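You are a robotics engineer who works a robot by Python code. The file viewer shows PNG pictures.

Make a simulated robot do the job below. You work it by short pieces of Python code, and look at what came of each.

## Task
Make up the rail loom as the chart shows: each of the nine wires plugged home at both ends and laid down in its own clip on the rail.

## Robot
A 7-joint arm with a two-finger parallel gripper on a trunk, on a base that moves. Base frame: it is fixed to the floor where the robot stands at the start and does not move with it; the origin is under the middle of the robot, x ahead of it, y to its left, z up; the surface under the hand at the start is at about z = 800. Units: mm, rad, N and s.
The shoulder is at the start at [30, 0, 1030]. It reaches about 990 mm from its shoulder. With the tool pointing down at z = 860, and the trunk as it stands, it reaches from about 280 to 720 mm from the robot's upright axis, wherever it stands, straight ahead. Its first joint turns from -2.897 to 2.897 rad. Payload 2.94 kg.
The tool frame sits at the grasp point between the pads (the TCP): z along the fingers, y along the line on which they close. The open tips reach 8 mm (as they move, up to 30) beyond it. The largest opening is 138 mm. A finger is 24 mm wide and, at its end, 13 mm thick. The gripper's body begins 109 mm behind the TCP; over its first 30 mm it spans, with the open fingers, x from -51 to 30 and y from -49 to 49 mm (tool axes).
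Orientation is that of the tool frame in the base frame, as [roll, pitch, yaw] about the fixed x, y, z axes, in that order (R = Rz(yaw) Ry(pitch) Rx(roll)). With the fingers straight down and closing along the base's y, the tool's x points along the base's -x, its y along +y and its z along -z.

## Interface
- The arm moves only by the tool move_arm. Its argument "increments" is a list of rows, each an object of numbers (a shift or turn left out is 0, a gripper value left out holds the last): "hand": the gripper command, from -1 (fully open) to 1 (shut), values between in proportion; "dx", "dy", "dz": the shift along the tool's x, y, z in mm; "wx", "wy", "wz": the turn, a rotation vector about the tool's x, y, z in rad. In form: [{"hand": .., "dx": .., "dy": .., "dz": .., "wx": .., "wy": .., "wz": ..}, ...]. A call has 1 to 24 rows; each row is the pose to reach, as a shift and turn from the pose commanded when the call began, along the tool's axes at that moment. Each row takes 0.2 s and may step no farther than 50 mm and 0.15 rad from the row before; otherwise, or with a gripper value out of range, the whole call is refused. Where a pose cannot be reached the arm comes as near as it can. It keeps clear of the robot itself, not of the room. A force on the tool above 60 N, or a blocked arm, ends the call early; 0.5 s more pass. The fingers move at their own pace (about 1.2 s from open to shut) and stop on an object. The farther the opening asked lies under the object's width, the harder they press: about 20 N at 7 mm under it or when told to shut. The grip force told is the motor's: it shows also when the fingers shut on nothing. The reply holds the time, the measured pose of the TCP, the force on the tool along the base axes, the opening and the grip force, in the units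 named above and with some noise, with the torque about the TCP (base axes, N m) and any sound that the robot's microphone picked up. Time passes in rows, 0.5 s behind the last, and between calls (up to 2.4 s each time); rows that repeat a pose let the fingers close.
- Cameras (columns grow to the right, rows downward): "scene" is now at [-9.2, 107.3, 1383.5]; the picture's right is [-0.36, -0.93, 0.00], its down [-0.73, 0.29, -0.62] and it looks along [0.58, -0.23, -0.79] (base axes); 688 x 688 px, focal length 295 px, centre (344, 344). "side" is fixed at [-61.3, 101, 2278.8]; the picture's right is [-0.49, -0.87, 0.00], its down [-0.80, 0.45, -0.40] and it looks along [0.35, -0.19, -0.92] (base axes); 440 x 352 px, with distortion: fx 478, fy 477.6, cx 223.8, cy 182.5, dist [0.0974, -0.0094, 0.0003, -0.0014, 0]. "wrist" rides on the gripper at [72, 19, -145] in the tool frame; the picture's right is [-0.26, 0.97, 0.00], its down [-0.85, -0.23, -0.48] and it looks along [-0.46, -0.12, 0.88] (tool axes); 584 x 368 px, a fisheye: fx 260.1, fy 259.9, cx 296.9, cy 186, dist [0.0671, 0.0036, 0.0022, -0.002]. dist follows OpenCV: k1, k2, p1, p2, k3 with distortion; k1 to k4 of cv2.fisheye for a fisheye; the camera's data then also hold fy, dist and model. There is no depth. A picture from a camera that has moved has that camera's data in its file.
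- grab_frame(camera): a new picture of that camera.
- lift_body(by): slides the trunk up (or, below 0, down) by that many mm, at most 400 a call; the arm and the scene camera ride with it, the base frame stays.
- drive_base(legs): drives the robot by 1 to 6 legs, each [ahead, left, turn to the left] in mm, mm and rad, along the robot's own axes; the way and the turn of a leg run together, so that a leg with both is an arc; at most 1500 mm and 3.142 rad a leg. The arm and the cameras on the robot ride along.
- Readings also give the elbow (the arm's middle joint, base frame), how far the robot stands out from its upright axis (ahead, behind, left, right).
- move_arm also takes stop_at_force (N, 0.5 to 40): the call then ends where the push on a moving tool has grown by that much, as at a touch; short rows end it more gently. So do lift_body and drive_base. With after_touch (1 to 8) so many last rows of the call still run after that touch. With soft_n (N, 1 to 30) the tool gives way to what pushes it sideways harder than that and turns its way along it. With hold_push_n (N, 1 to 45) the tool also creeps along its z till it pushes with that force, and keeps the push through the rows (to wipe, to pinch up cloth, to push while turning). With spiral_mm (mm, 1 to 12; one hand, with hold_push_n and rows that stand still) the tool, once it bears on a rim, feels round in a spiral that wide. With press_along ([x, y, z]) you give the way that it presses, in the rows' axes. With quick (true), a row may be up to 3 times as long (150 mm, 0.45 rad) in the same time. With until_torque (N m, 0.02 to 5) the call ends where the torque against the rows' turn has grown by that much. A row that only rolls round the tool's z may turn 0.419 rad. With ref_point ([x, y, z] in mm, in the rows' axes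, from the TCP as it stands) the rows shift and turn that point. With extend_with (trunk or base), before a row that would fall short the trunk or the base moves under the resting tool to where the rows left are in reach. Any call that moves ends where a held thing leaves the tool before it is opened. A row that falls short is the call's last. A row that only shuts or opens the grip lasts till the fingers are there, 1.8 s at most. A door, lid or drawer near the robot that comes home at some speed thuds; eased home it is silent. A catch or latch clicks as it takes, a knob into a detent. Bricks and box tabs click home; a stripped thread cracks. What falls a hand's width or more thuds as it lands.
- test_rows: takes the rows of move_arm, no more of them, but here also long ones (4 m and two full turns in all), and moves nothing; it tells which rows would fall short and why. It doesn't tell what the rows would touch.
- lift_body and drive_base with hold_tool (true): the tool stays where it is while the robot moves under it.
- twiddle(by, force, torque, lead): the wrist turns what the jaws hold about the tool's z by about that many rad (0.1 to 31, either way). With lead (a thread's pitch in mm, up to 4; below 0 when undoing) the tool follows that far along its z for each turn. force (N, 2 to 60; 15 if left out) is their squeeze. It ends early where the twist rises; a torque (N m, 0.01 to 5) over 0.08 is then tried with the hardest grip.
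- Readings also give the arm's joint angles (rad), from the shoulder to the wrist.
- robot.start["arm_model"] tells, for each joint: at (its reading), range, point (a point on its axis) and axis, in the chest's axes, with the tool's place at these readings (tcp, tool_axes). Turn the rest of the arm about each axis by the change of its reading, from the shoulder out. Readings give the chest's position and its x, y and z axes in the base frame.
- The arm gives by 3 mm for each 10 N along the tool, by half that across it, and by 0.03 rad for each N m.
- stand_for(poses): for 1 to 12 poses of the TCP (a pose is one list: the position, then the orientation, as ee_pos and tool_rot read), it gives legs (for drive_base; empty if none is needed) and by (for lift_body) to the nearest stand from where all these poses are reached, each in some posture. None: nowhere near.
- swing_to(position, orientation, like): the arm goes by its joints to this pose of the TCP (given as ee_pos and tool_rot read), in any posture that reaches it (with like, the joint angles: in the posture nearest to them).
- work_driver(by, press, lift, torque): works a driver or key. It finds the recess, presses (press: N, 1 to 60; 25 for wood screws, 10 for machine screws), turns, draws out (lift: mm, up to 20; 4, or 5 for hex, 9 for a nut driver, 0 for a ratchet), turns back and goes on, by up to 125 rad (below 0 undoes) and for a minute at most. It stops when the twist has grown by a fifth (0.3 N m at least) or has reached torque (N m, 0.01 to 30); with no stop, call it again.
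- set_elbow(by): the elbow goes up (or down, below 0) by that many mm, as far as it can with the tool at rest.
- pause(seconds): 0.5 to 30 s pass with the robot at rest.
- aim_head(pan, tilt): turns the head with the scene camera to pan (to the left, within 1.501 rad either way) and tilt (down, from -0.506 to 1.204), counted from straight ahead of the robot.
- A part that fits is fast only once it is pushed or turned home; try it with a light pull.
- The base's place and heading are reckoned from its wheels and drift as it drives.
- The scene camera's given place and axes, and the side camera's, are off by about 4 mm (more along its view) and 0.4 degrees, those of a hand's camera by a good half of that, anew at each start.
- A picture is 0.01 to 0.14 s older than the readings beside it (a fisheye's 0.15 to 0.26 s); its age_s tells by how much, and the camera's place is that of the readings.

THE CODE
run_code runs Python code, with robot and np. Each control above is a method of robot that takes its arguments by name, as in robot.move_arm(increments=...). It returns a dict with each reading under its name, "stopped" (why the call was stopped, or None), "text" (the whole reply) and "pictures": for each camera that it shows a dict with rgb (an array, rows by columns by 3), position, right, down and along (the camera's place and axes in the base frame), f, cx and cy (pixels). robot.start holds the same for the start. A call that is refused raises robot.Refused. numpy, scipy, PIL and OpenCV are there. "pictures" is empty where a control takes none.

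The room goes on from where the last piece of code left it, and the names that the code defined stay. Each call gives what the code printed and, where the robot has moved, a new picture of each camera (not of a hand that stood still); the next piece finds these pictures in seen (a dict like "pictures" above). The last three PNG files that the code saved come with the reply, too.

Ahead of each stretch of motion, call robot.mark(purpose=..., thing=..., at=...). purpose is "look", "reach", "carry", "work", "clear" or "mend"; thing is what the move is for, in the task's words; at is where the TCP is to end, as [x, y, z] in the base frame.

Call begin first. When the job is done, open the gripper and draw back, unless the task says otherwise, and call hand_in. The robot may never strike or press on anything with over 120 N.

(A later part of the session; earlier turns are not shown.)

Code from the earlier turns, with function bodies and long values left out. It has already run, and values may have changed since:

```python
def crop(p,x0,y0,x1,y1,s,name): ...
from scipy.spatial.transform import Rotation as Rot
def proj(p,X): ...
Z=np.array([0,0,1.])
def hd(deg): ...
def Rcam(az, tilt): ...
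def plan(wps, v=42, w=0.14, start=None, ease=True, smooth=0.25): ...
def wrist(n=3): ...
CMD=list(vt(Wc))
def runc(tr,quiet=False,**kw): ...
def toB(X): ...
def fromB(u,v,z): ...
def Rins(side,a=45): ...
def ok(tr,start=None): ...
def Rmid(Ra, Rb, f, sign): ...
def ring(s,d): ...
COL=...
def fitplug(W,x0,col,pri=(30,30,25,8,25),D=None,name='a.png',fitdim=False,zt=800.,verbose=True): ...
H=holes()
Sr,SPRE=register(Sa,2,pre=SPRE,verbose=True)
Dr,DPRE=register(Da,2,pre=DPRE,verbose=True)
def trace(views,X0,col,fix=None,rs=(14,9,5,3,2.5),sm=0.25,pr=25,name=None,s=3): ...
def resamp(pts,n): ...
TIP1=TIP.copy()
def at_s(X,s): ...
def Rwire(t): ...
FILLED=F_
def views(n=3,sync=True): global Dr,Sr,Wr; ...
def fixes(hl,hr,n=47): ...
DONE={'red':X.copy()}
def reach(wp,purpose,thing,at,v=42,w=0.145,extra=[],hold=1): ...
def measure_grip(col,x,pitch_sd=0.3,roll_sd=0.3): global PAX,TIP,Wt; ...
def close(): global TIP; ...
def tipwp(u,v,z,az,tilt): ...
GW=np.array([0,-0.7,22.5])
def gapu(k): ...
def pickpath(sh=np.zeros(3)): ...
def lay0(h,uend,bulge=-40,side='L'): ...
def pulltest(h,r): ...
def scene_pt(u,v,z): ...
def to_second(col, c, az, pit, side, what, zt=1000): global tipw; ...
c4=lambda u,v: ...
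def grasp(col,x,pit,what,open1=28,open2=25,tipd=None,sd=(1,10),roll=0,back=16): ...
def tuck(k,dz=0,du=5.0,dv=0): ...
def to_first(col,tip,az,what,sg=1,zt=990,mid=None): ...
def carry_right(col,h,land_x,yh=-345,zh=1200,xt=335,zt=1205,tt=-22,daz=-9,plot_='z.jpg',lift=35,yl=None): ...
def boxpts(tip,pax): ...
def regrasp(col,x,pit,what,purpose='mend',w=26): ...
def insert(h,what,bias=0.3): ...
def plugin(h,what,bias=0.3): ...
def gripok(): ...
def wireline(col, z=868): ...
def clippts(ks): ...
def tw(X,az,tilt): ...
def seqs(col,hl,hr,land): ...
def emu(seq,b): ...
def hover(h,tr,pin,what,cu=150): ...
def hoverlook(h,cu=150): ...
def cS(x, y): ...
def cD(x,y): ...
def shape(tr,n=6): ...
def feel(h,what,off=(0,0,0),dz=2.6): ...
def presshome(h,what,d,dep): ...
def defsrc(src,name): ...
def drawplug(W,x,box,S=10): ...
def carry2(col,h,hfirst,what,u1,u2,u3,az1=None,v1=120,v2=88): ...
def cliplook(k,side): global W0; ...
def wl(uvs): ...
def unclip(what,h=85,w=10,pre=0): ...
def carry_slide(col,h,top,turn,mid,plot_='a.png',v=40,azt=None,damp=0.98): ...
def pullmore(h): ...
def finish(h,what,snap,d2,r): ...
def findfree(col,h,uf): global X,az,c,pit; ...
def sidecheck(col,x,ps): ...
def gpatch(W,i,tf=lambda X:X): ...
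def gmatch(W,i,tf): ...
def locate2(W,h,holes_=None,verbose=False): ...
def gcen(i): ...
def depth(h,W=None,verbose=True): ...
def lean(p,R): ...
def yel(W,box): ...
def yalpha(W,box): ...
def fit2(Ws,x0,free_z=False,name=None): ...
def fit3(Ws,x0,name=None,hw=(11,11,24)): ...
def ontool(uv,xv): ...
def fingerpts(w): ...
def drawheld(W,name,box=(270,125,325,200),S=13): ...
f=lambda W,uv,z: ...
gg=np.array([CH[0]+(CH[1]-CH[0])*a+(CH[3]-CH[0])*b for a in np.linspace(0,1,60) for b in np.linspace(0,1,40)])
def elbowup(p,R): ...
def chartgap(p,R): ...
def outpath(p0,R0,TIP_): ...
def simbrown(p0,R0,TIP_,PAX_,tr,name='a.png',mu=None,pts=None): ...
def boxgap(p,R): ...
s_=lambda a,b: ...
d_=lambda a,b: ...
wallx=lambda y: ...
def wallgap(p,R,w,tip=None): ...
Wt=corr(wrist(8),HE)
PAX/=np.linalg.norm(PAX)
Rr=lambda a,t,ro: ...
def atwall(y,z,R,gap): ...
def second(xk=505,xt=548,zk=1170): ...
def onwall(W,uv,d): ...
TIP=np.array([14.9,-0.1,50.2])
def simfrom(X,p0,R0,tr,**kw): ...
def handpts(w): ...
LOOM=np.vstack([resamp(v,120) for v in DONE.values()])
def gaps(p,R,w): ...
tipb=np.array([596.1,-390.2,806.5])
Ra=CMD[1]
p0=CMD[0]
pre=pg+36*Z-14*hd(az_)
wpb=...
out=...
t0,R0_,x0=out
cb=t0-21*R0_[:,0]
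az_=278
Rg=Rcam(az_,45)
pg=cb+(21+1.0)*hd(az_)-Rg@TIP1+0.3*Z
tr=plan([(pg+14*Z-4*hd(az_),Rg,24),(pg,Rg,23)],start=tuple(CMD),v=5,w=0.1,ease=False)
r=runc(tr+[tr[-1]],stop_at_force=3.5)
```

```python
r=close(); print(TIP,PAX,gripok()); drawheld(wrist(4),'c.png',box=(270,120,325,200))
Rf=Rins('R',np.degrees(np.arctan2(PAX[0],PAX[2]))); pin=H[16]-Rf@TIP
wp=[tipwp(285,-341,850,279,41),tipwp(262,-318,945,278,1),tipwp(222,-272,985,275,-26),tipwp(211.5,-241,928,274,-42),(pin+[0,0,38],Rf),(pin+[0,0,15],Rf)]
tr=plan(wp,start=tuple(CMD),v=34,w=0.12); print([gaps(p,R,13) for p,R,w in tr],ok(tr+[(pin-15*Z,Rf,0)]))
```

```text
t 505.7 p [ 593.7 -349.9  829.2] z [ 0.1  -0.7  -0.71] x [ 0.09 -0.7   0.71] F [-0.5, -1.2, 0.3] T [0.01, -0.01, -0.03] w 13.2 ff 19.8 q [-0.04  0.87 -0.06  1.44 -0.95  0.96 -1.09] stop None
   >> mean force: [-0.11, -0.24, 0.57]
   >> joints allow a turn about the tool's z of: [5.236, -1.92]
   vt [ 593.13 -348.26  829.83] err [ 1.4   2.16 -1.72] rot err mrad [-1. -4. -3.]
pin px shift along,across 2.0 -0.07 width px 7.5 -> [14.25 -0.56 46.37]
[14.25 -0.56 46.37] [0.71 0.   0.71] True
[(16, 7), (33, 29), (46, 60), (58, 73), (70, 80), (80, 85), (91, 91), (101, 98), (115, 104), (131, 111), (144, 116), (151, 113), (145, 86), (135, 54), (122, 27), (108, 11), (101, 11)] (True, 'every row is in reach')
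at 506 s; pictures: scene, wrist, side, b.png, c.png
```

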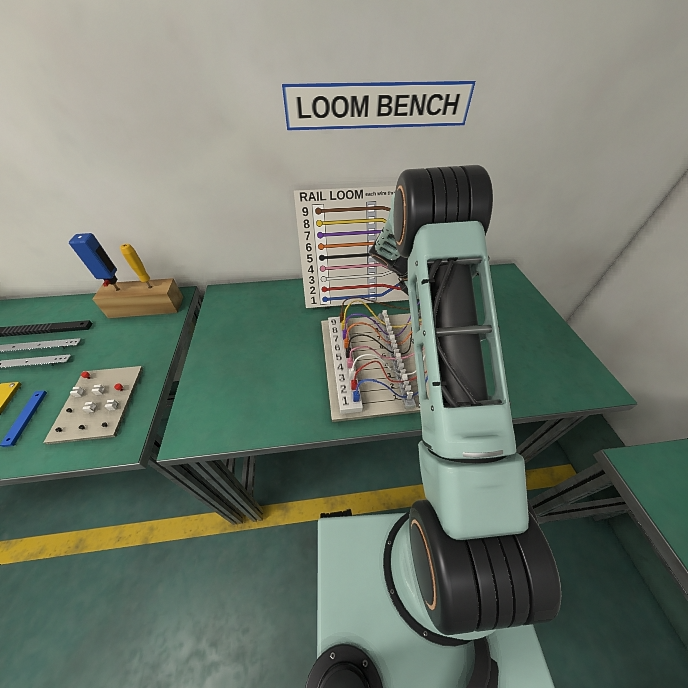

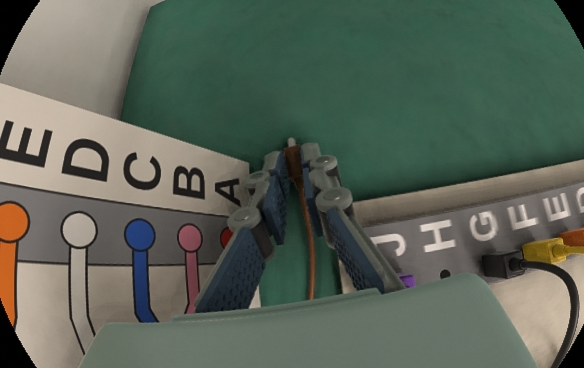

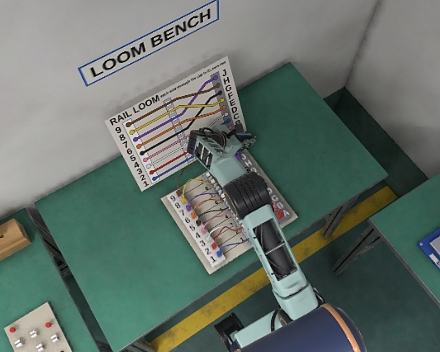

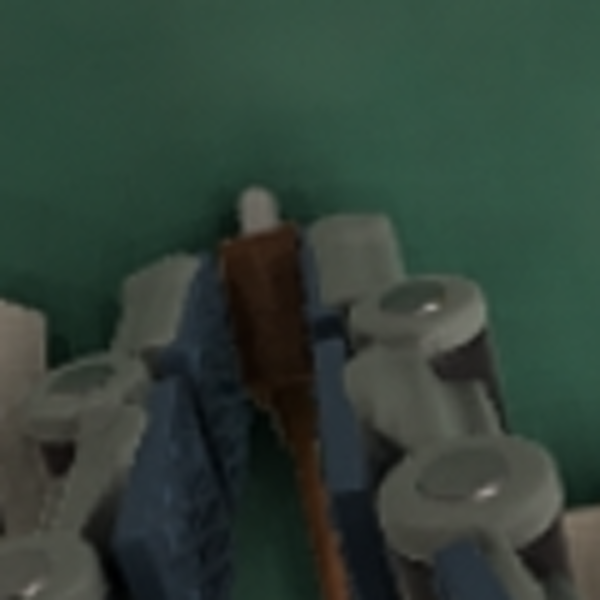

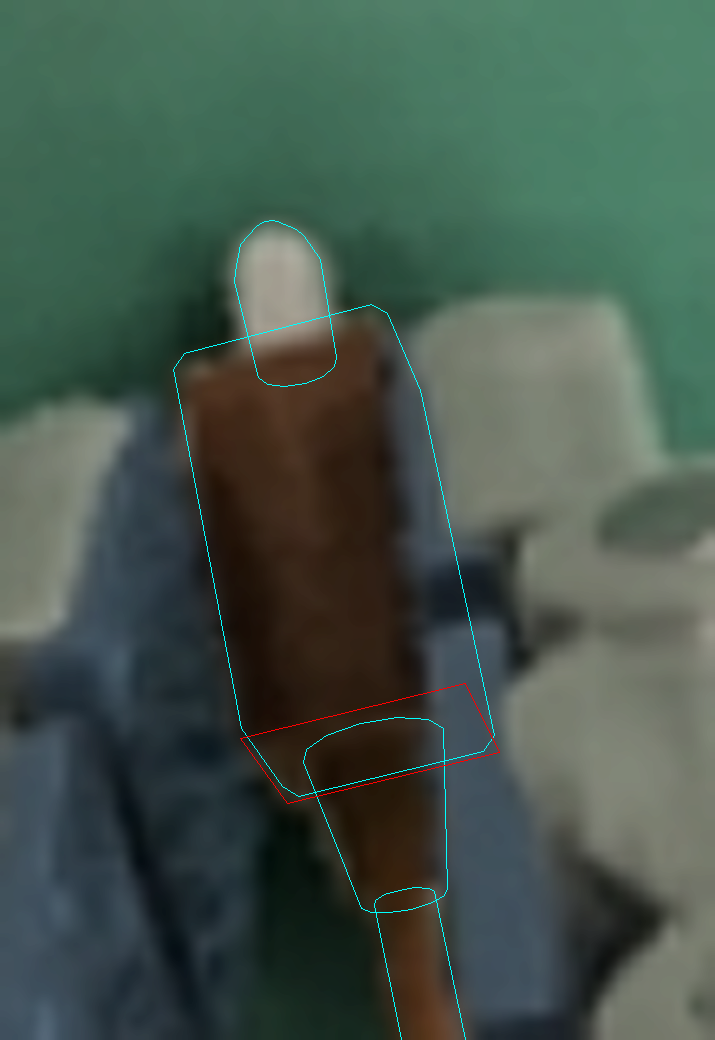

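```python
TIP=np.array([13.5,-0.56,46.1]); pin=H[16]-Rf@TIP
wp=[tipwp(285,-341,850,279,41),tipwp(262,-318,945,278,1),tipwp(222,-272,985,275,-26),tipwp(211.5,-241,928,274,-42),(pin+[0,0,38],Rf),(pin+[0,0,15],Rf)]
r=reach(wp,'carry','brown wire, second plug to socket H',pin+15*Z,v=34,w=0.12,extra=[(pin-15*Z,Rf,0)])
if r: print(r['elbow']); hoverlook(16,200); drawheld(Wr,'a.png',box=(270,110,325,190))
```

```text
t 509.5 p [ 512.9 -306.8  886.4] z [-0.05  0.7  -0.71] x [ 0.05 -0.71 -0.7 ] F [0.1, 0.4, -0.6] T [-0.01, 0.03, 0.01] w 13.2 ff 19.9 q [ 0.81  0.99  0.49  1.11  0.26  1.52 -2.15] stop None
   >> joints allow a turn about the tool's z of: [5.585, -1.396]
   vt [ 514.63 -306.79  885.86] err [ 3.92 -0.32 -2.  ] rot err mrad [-5. -2.  1.]
[217.2, -375.5, 1198.2]
reg: too few holes
shift [ 2.35 -0.23 -1.36] {'g11': 0.1, 'g12': 0.1, 'g13': 0.0, 'g14': 0.1, 'g15': 0.0, 'g16': 0.1, 'g17': 0.2, 'h16': 0.1}
[ -1.66   0.29 -14.25]
at 510 s; pictures: scene, wrist, side, b.png, c.png, a.png
```

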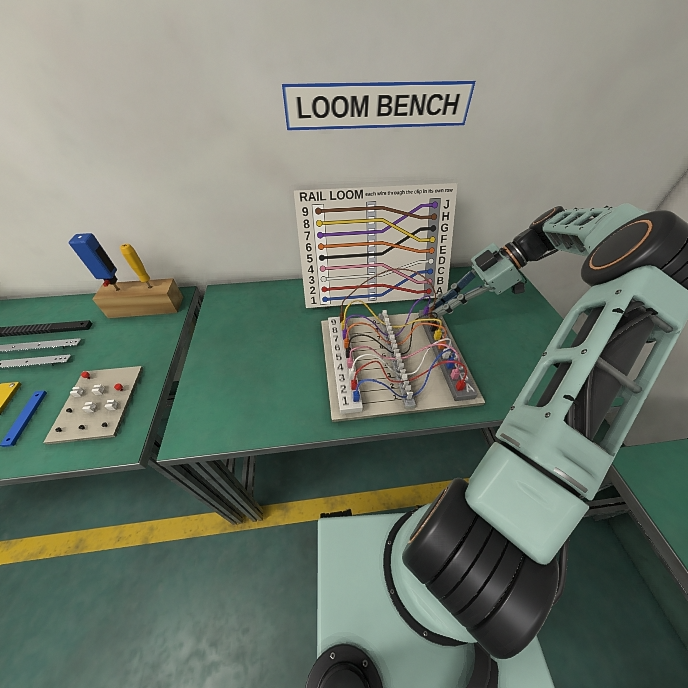

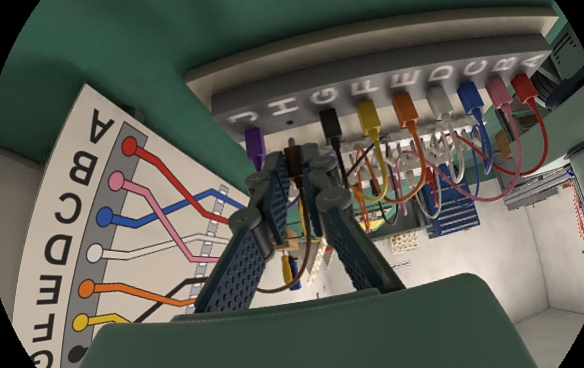

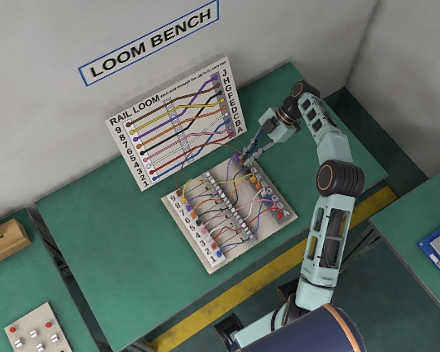

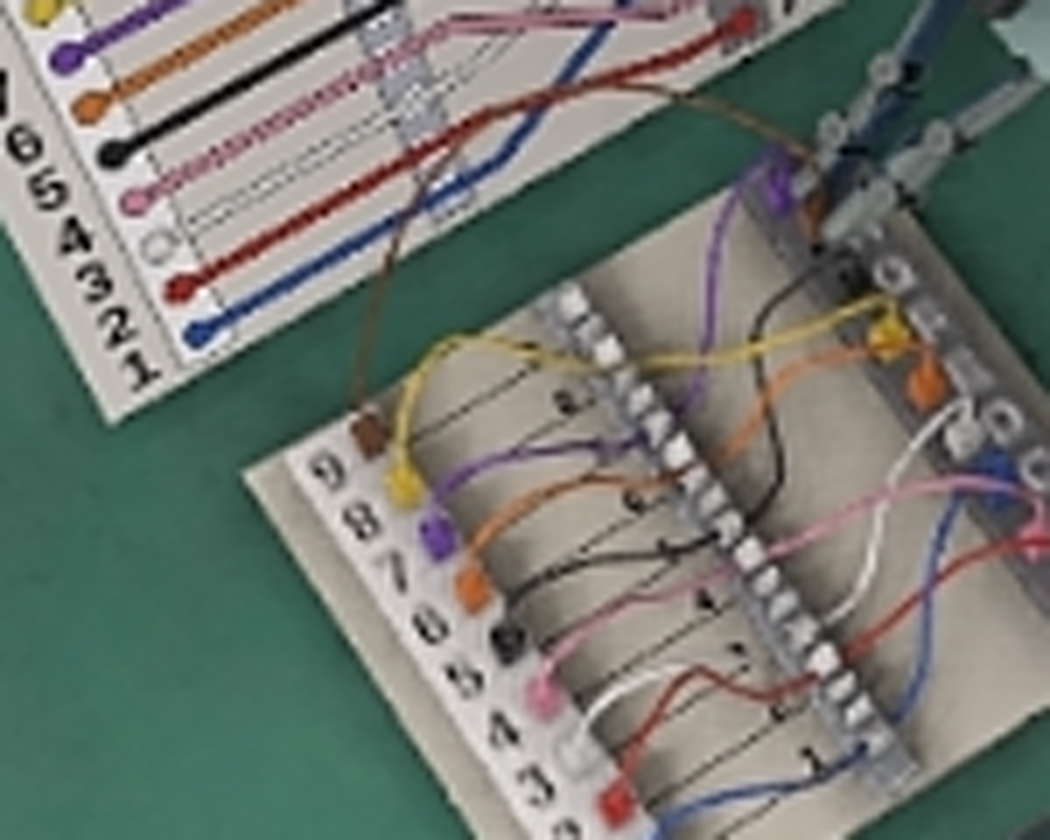

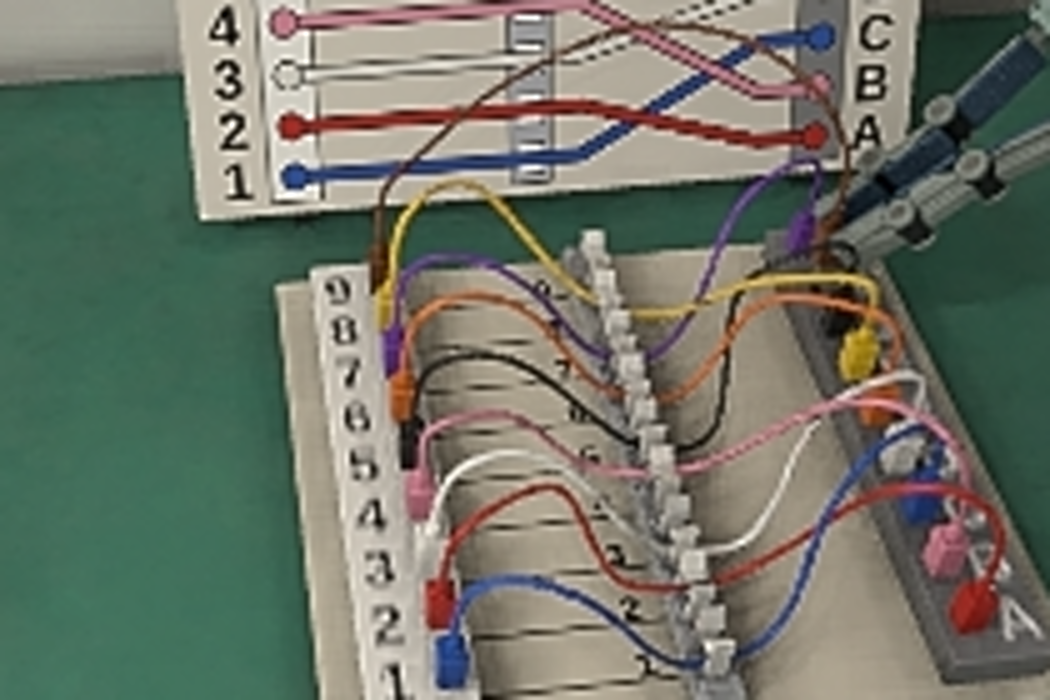

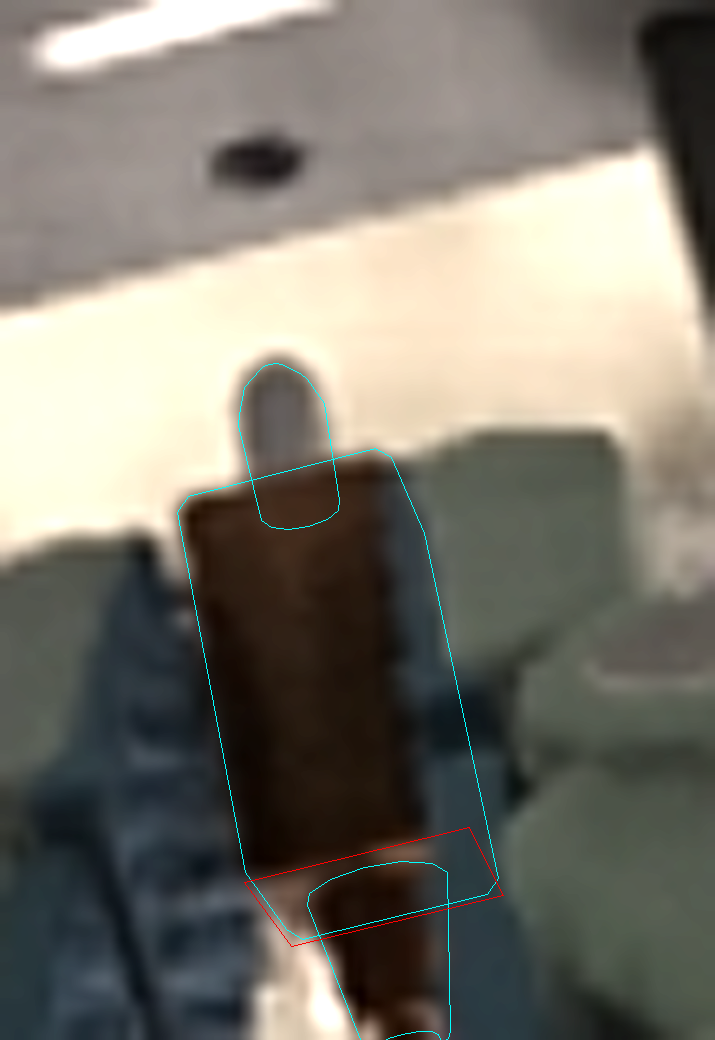

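```python
TIP=np.array([13.7,-0.6,46.2])
okk=plugin(16,'brown wire, second plug in socket H'); print(okk, len(FILLED))
```

```text
d [ -1.69   0.1  -14.12]
d1 [ 0.13  1.54 -3.22]
in [1.1, 0.4, 3.4] [ 0.15 -0.31  1.77]
t 513.5 p [ 510.5 -307.   864.6] z [-0.04  0.71 -0.7 ] x [ 0.06 -0.7  -0.71] F [1.6, -1.7, 13.7] T [0.3, 0.02, -0.05] w 13.2 ff 19.7 q [ 0.82  1.02  0.49  1.13  0.26  1.49 -2.18] stop None
   >> joints allow a turn about the tool's z of: [5.585, -1.396]
   >> heard: snap
   vt [ 512.75 -307.1   865.05] err [-0.31 -1.8   8.82] rot err mrad [12. -8. -1.]
snap True depth [0.02 0.22 8.83]
pull [2.3, -0.7, -6.6] depth [0.08 0.22 9.08]
t 516.0 p [ 512.8 -343.9  904.7] z [-0.04  0.7  -0.71] x [ 0.05 -0.71 -0.71] F [0.1, 0.2, 0.0] T [-0.01, 0.0, 0.01] w 23.3 ff 0.0 q [ 0.83  1.03  0.48  0.96  0.24  1.64 -2.15] stop None
   >> joints allow a turn about the tool's z of: [5.411, -1.222]
   vt [ 516.09 -343.05  904.68] err [0.37 0.84 1.44] rot err mrad [ 6. -5. -5.]
reg: too few holes
True 18
at 516 s; pictures: scene, wrist, side, a.png
```

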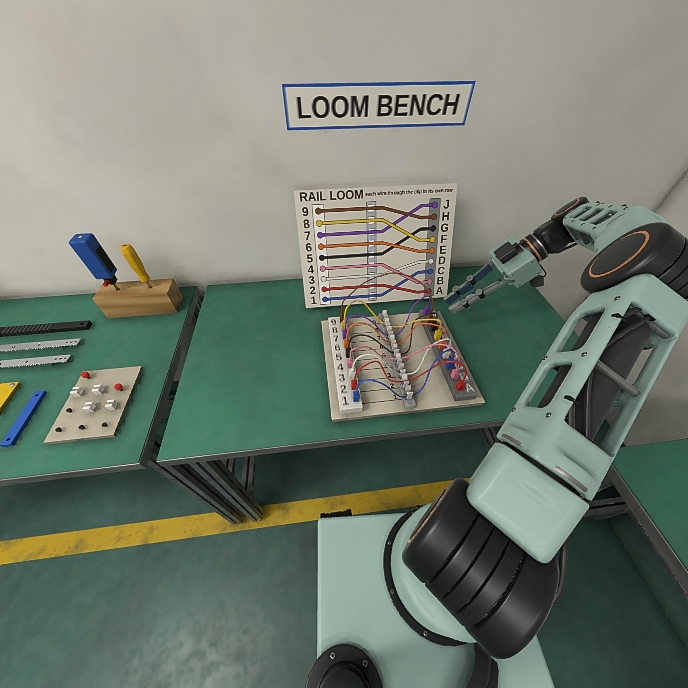

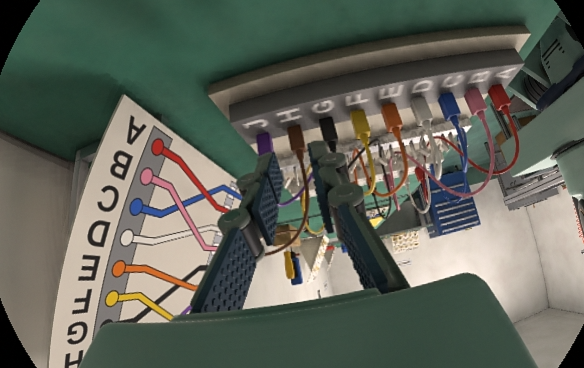

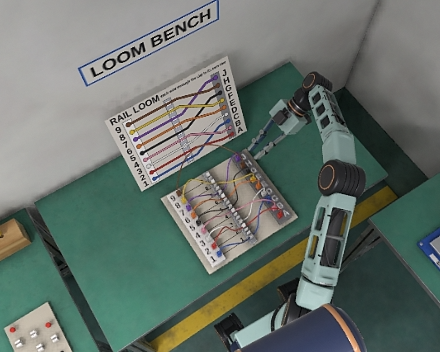

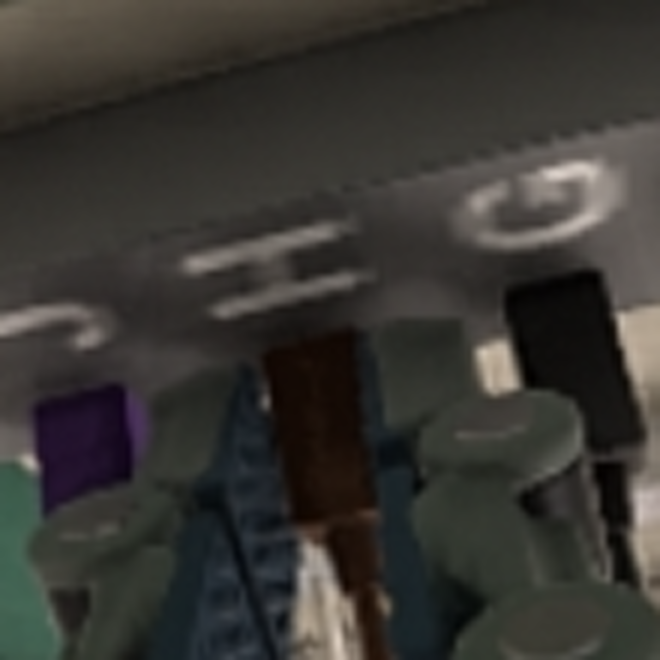

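```python
l,r_=8,16
X0=resamp([H[l]-9*Z,H[l]+12*Z,H[l]+33*Z,fromB(241,-5,893),fromB(256,-45,925),fromB(278,-105,945),fromB(275,-165,945),fromB(240,-215,925),fromB(214,-229,890),H[r_]+33*Z,H[r_]+12*Z,H[r_]-9*Z],47)
COL['brown2']=(105,72,48)
X,cnt=trace([Sr,Dr,Wr],X0,'brown2',fix=fixes(l,r_),name='c.png'); print(cnt); print(toB(X)[::2].round().tolist()); print(at_s(X,0)[2])
Y,c2=trace([Sr,Dr],DONE['yellow'],'yellow2',fix=fixes(7,14),rs=(8,5,3,2.5),name=None); print(toB(Y)[8:26:2].round().tolist())
c=proj(Sr,fromB(220,-110,900)[None])[0]; crop(Sr,int(c[0])-70,int(c[1])-50,int(c[0])+70,int(c[1])+50,8,'a.png')
c=proj(Dr,fromB(220,-110,900)[None])[0]; crop(Dr,int(c[0])-55,int(c[1])-40,int(c[0])+55,int(c[1])+45,10,'b.png')
```

```text
[[0 1 1 1 1 0 1 1 1 1 1 1 1 1 1 0 1 1 1 1 1 1 1 1 1 1 1 1 1 1 1 1 1 1 1 0 1 1 1 1 0 1 0 1 0 1 0]
 [1 1 0 1 1 1 1 0 0 0 0 0 0 0 0 0 0 0 0 0 1 1 1 0 0 0 0 1 1 1 0 0 0 0 0 0 0 1 1 1 1 0 0 0 1 1 0]
 [0 0 1 1 1 1 1 1 1 1 1 1 1 1 1 1 1 1 1 1 1 1 0 0 0 0 0 0 1 1 1 1 1 1 1 1 1 1 1 1 1 1 1 0 0 0 0]]
[[240.0, 0.0, 822.0], [239.0, 1.0, 842.0], [241.0, 1.0, 859.0], [246.0, 0.0, 875.0], [252.0, -6.0, 890.0], [258.0, -18.0, 901.0], [264.0, -34.0, 911.0], [271.0, -50.0, 919.0], [277.0, -66.0, 925.0], [283.0, -84.0, 930.0], [288.0, -102.0, 933.0], [291.0, -121.0, 935.0], [290.0, -139.0, 937.0], [284.0, -156.0, 937.0], [274.0, -171.0, 938.0], [259.0, -185.0, 938.0], [244.0, -197.0, 935.0], [231.0, -208.0, 928.0], [220.0, -217.0, 917.0], [213.0, -223.0, 902.0], [211.0, -227.0, 882.0], [211.0, -228.0, 862.0], [211.0, -229.0, 842.0], [210.0, -230.0, 822.0]]
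433.6423552751717
[[217.0, -9.0, 899.0], [226.0, -22.0, 906.0], [235.0, -39.0, 903.0], [239.0, -54.0, 890.0], [238.0, -67.0, 874.0], [233.0, -80.0, 858.0], [227.0, -93.0, 843.0], [218.0, -108.0, 832.0], [209.0, -124.0, 828.0]]
at 516 s; pictures: c.png, a.png, b.png
```

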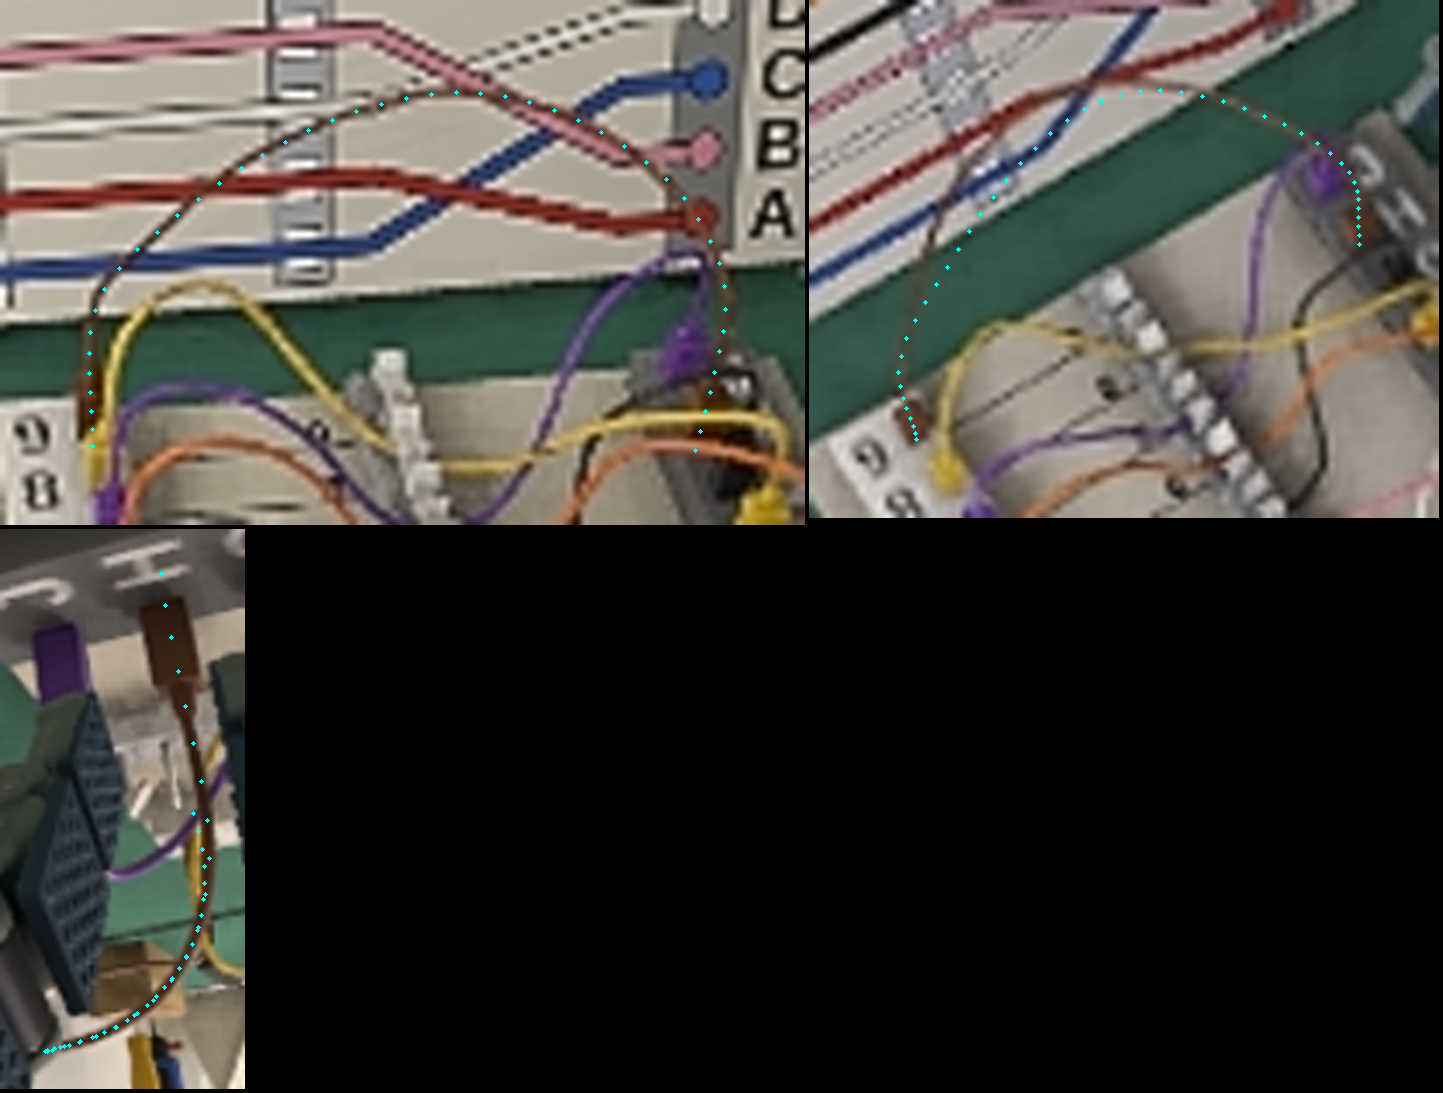

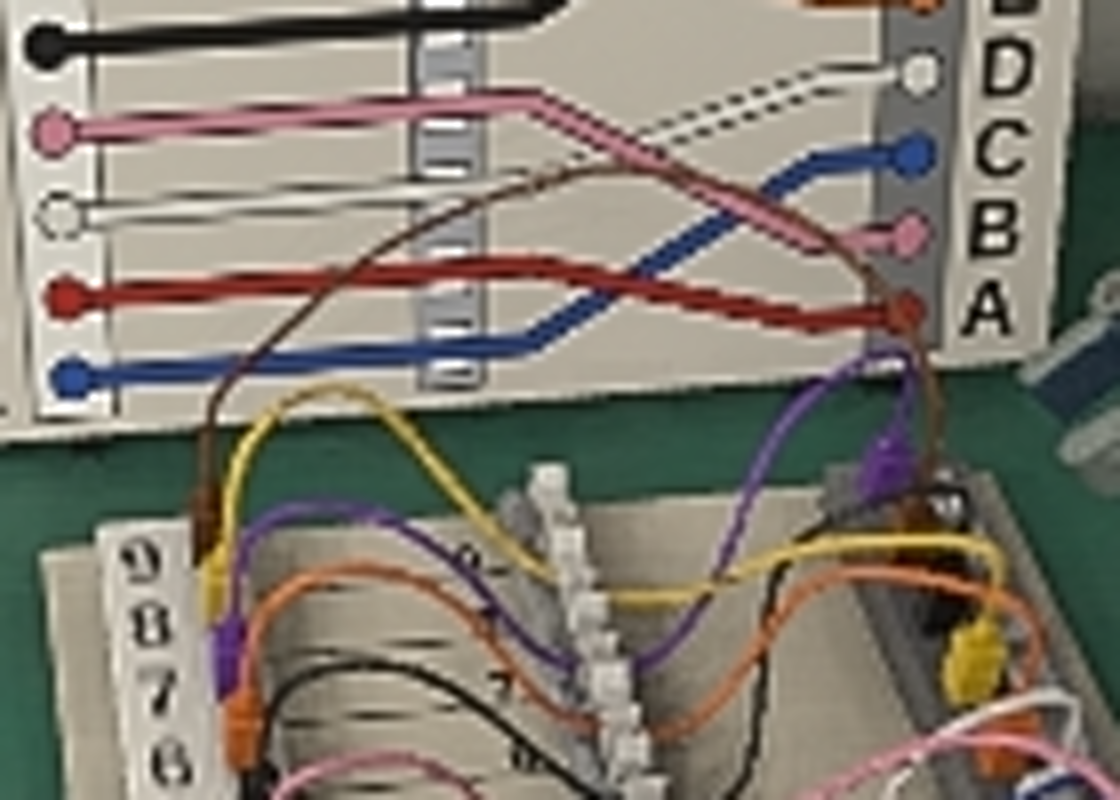

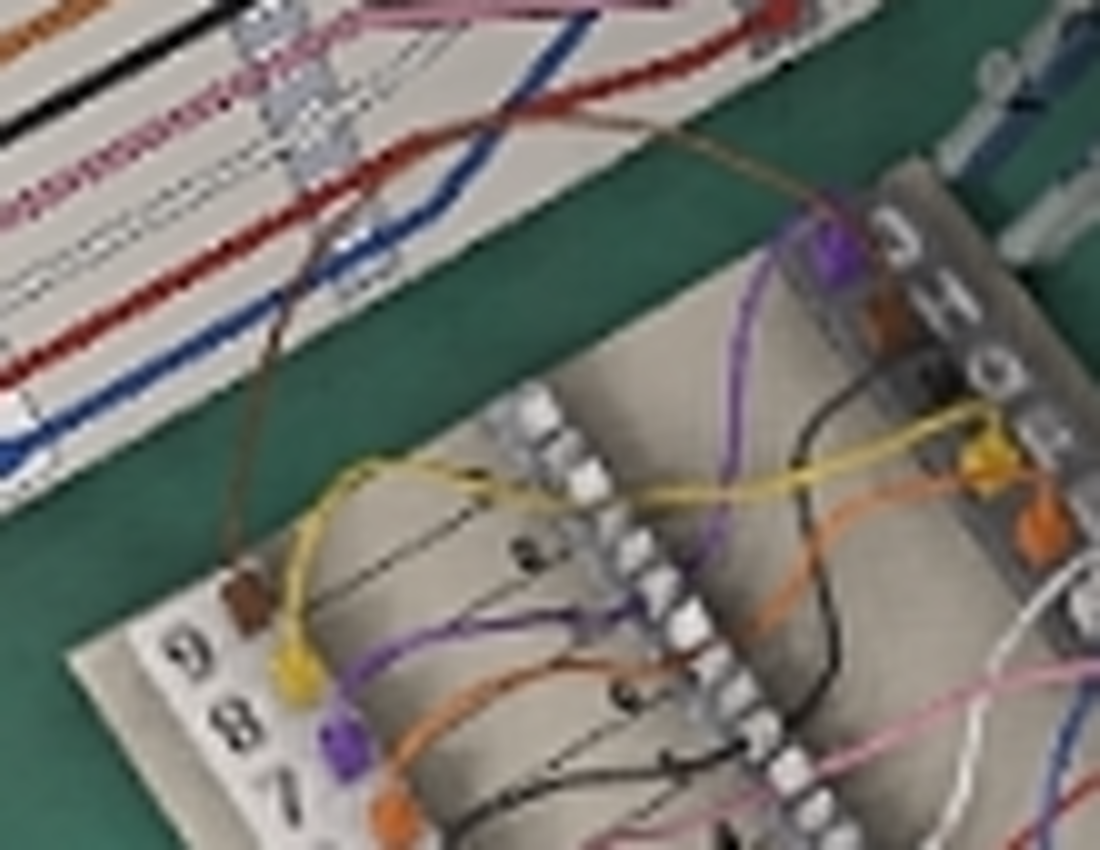

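```python
o=np.array([int(c[0])-55,int(c[1])-40]); cur=np.array([(240,600),(232,560),(240,470),(262,385),(292,300),(330,235),(380,182),(440,140),(510,115),(580,113),(650,128),(720,155),(790,192),(840,225),(880,265)])/10-.45+o
cur=resamp(np.c_[cur,np.zeros(len(cur))],400)[:,:2]; X1=X.copy()
for i in range(6,36):
    d=X[i]-Sr['position']; d/=np.linalg.norm(d); ss=np.arange(-15,50,0.5); uv=proj(Dr,X[i]+ss[:,None]*d); e=np.linalg.norm(uv[:,None]-cur[None],axis=2).min(1); X1[i]=X[i]+ss[e.argmin()]*d
X1[4:6]=[H[8]+30*Z,H[8]+40*Z]
from scipy.ndimage import gaussian_filter1d
X1[2:-2]=gaussian_filter1d(X1,1.0,axis=0)[2:-2]; X1=resamp(X1,47)
X,cnt=trace([Sr,Dr,Wr],X1,'brown2',fix=fixes(8,16),rs=(4,3,2.5),name='c.png'); print(cnt.sum(1)); print(toB(X)[::2].round().tolist()); print(at_s(X,0)[2])
for s in (231,240,250): g,t,_=at_s(X,s); print(s,toB(g).round(),t.round(2))
```

```text
[35 26 24]
[[240.0, 0.0, 822.0], [239.0, 1.0, 842.0], [241.0, 0.0, 862.0], [247.0, -1.0, 881.0], [258.0, -11.0, 894.0], [271.0, -25.0, 897.0], [284.0, -40.0, 898.0], [298.0, -55.0, 899.0], [309.0, -72.0, 901.0], [316.0, -91.0, 905.0], [317.0, -110.0, 911.0], [315.0, -128.0, 918.0], [306.0, -146.0, 925.0], [294.0, -160.0, 931.0], [278.0, -173.0, 935.0], [261.0, -184.0, 937.0], [243.0, -194.0, 937.0], [226.0, -204.0, 933.0], [218.0, -215.0, 919.0], [213.0, -223.0, 902.0], [211.0, -227.0, 882.0], [211.0, -228.0, 862.0], [211.0, -229.0, 842.0], [210.0, -230.0, 822.0]]
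464.21210390899574
231 [[ 311. -137.  921.]] [-0.33 -0.88  0.34]
240 [[ 307. -144.  924.]] [-0.44 -0.84  0.33]
250 [[ 302. -152.  927.]] [-0.55 -0.78  0.29]
at 516 s; pictures: c.png
```

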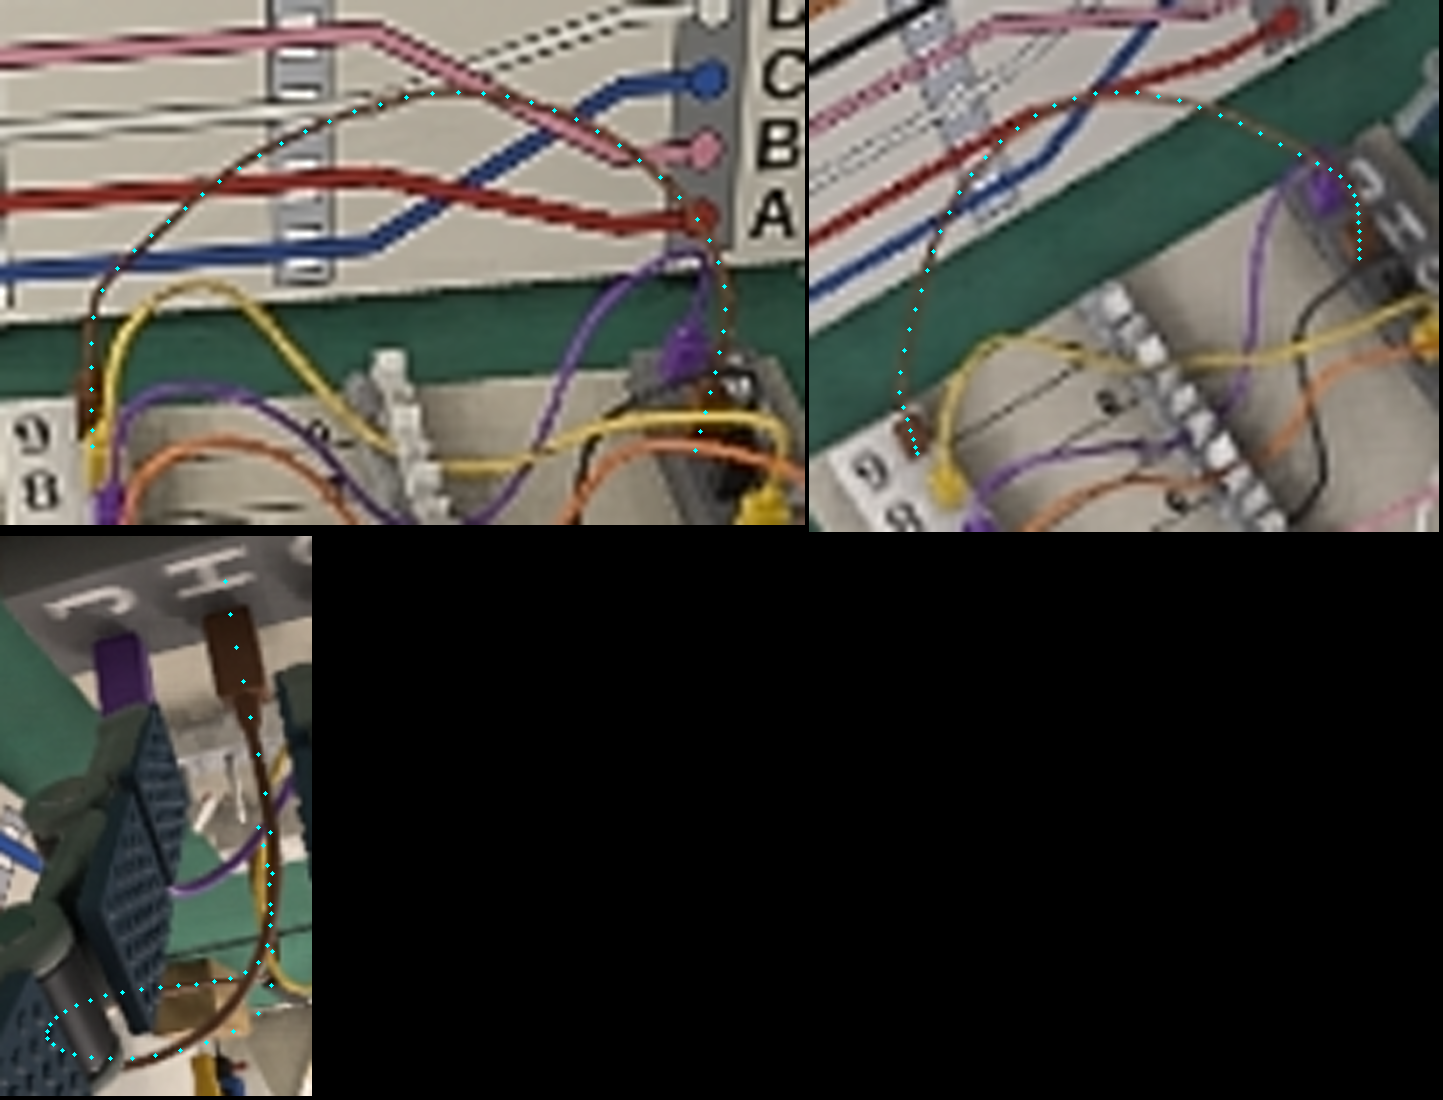

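```python
g,t,L_=at_s(X,231); Rg=Rwire(-t); pg=g-Rg@GW; pre=pg-33*Rg[:,2]; Ra=CMD[1]; p0=CMD[0].copy(); print(pg,pre)
wp=[(p0+[4,8,78],Rmid(Ra,Rg,0.18,1),26),(np.array([552,-265,1022.]),Rmid(Ra,Rg,0.55,1),30),(np.array([590,-180,1005.]),Rmid(Ra,Rg,0.9,1),30),(pre,Rg,30)]
tr=plan(wp,start=tuple(CMD),v=40,w=0.145); BR=resamp(X,120)
print(len(tr),[gaps(p,R,w)+(int(np.linalg.norm(BR[:,None]-(p+handpts(w)@R.T)[None],axis=2).min()),) for p,R,w in tr[::2]+[tr[-1],(pg,Rg,26)]])
if min(gaps(p,R,w)[0] for p,R,w in tr+[(pg,Rg,26)])>15:
    r=reach(wp,'reach','brown wire, middle',pg,v=40,w=0.145,extra=[(pg,Rg,30)])
    if r:
        print(r['elbow']); views(); X,cnt=trace([Sr,Dr,Wr],X,'brown2',fix=fixes(8,16),rs=(8,5,3,2.5),name='c.png'); print(cnt); print(toB(X)[::2].round().tolist()); print(toB(at_s(X,231)[0]),at_s(X,231)[1:])
```

```text
[ 607.68 -176.29  942.41] [ 611.69 -165.71  973.41]
28 [(107, 38, 38), (122, 56, 47), (128, 73, 57), (130, 80, 60), (130, 85, 60), (131, 88, 61), (132, 90, 60), (119, 90, 59), (105, 89, 56), (93, 89, 54), (82, 91, 51), (73, 95, 50), (60, 101, 48), (28, 95, 33), (15, 92, 29), (8, 77, 13)]
at 516 s; pictures: none, as the robot has not moved
```

```python
def near(p,R,w):
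    P=handpts(w); d=np.linalg.norm(gg[:,None]-(p+P@R.T)[None],axis=2).min(0); return int(d.min()),P[d.argmin()].round().tolist()
for s in (225,231):
  g,t,L_=at_s(X,s); t=-t
  for daz,ro in ((0,0),(8,0),(0,8),(0,-8),(8,-8),(6,-6),(6,6)):
    t2=Rot.from_rotvec([0,0,np.radians(daz)]).apply(t); Rg=Rot.from_rotvec(t2*np.radians(ro)).as_matrix()@Rwire(t2); pg=g-Rg@GW
    print(s,daz,ro,near(pg,Rg,26),near(pg-33*Rg[:,2],Rg,30)[0],Rg[:,2].round(2))
```

```text
225 0 0 (12, [94.0, 39.0, -123.0]) 21 [-0.1  -0.33 -0.94]
225 8 0 (18, [12.0, 26.0, 30.0]) 27 [-0.05 -0.34 -0.94]
225 0 8 (3, [94.0, 39.0, -167.0]) 2 [-0.23 -0.29 -0.93]
225 0 -8 (18, [12.0, 26.0, 30.0]) 30 [ 0.04 -0.37 -0.93]
225 8 -8 (18, [12.0, 26.0, 30.0]) 31 [ 0.09 -0.36 -0.93]
225 6 -6 (18, [12.0, 26.0, 30.0]) 30 [ 0.04 -0.36 -0.93]
225 6 6 (10, [94.0, 39.0, -123.0]) 16 [-0.16 -0.32 -0.93]
231 0 0 (8, [94.0, 39.0, -123.0]) 15 [-0.12 -0.32 -0.94]
231 8 0 (21, [12.0, 26.0, 30.0]) 29 [-0.08 -0.33 -0.94]
231 0 8 (6, [94.0, 39.0, -167.0]) 4 [-0.25 -0.27 -0.93]
231 0 -8 (21, [12.0, 26.0, 30.0]) 32 [ 0.01 -0.37 -0.93]
231 8 -8 (21, [12.0, 26.0, 30.0]) 33 [ 0.06 -0.36 -0.93]
231 6 -6 (21, [12.0, 26.0, 30.0]) 32 [ 0.01 -0.36 -0.93]
231 6 6 (4, [94.0, 39.0, -123.0]) 10 [-0.19 -0.3  -0.93]
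at 516 s; pictures: none, as the robot has not moved
```

```python
def pinchpose(X,s=230):
    g,t,L_=at_s(X,s); t2=Rot.from_rotvec([0,0,np.radians(6)]).apply(-t); Rg=Rot.from_rotvec(t2*np.radians(-5)).as_matrix()@Rwire(t2); return g-Rg@GW,Rg
pg,Rg=pinchpose(X); pre=pg-33*Rg[:,2]
wp=[(p0+[4,8,78],Rmid(Ra,Rg,0.18,1),26),(np.array([550,-265,1020.]),Rmid(Ra,Rg,0.55,1),28),(np.array([586,-180,1003.]),Rmid(Ra,Rg,0.9,1),28),(pre,Rg,28)]
tr=plan(wp,start=tuple(CMD),v=40,w=0.145); gs=[gaps(p,R,w)[0] for p,R,w in tr+[(pg,Rg,24)]]; print(gs)
if min(gs)>15:
    r=reach(wp,'reach','brown wire, middle',pg,v=40,w=0.145,extra=[(pg,Rg,30)])
    if r:
        print(r['elbow']); views(); X,cnt=trace([Sr,Dr,Wr],X,'brown2',fix=fixes(8,16),rs=(8,5,3,2.5),name='c.png'); print(cnt); print(toB(X)[::2].round().tolist()); print(toB(at_s(X,230)[0]),at_s(X,230)[1:])
```

```text
[107, 116, 122, 126, 128, 129, 129, 129, 129, 129, 129, 130, 127, 120, 112, 105, 98, 92, 86, 80, 75, 70, 64, 52, 38, 32, 21]
t 522.4 p [ 602.9 -164.2  973.5] z [ 0.   -0.36 -0.93] x [ 0.22  0.91 -0.35] F [-0.7, 0.2, 0.4] T [0.04, 0.02, -0.04] w 26.8 ff 0.1 q [-0.34  0.79 -0.4   1.   -0.09  1.41  1.86] stop None
   >> joints allow a turn about the tool's z of: [1.396, -5.236]
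   vt [ 603.15 -161.32  973.68] err [-1.91  1.54  0.79] rot err mrad [-4.  5. -3.]
[254.6, -75.4, 1255.7]
reg: too few holes
[[0 1 1 1 1 0 1 1 1 1 1 1 0 1 1 1 0 0 0 0 0 0 0 0 0 0 0 0 0 0 0 0 0 0 0 0 0 0 0 0 0 0 0 0 0 0 0]
 [1 1 1 0 1 0 0 0 0 0 0 0 0 0 0 0 0 0 0 0 0 1 0 1 1 1 1 1 1 0 0 0 0 0 0 0 0 1 1 1 1 0 0 0 1 1 1]
 [0 0 0 0 1 1 1 1 1 1 1 1 1 1 1 1 1 1 1 1 1 1 1 1 0 1 1 1 1 1 1 1 0 0 0 0 0 0 0 0 0 0 0 0 0 0 0]]
[[240.0, 0.0, 822.0], [239.0, 0.0, 842.0], [240.0, 0.0, 863.0], [244.0, -1.0, 883.0], [255.0, -10.0, 895.0], [269.0, -24.0, 897.0], [283.0, -38.0, 897.0], [296.0, -54.0, 898.0], [306.0, -72.0, 901.0], [312.0, -91.0, 905.0], [314.0, -110.0, 912.0], [311.0, -128.0, 919.0], [303.0, -145.0, 928.0], [292.0, -159.0, 934.0], [277.0, -172.0, 939.0], [261.0, -183.0, 940.0], [244.0, -194.0, 939.0], [228.0, -205.0, 935.0], [221.0, -216.0, 920.0], [216.0, -224.0, 902.0], [213.0, -227.0, 882.0], [211.0, -229.0, 862.0], [210.0, -229.0, 841.0], [210.0, -230.0, 822.0]]
[[ 308.43 -134.13  922.44]] (array([-0.28, -0.87,  0.41]), np.float64(463.58905039954504))
at 522 s; pictures: scene, wrist, side, c.png
```

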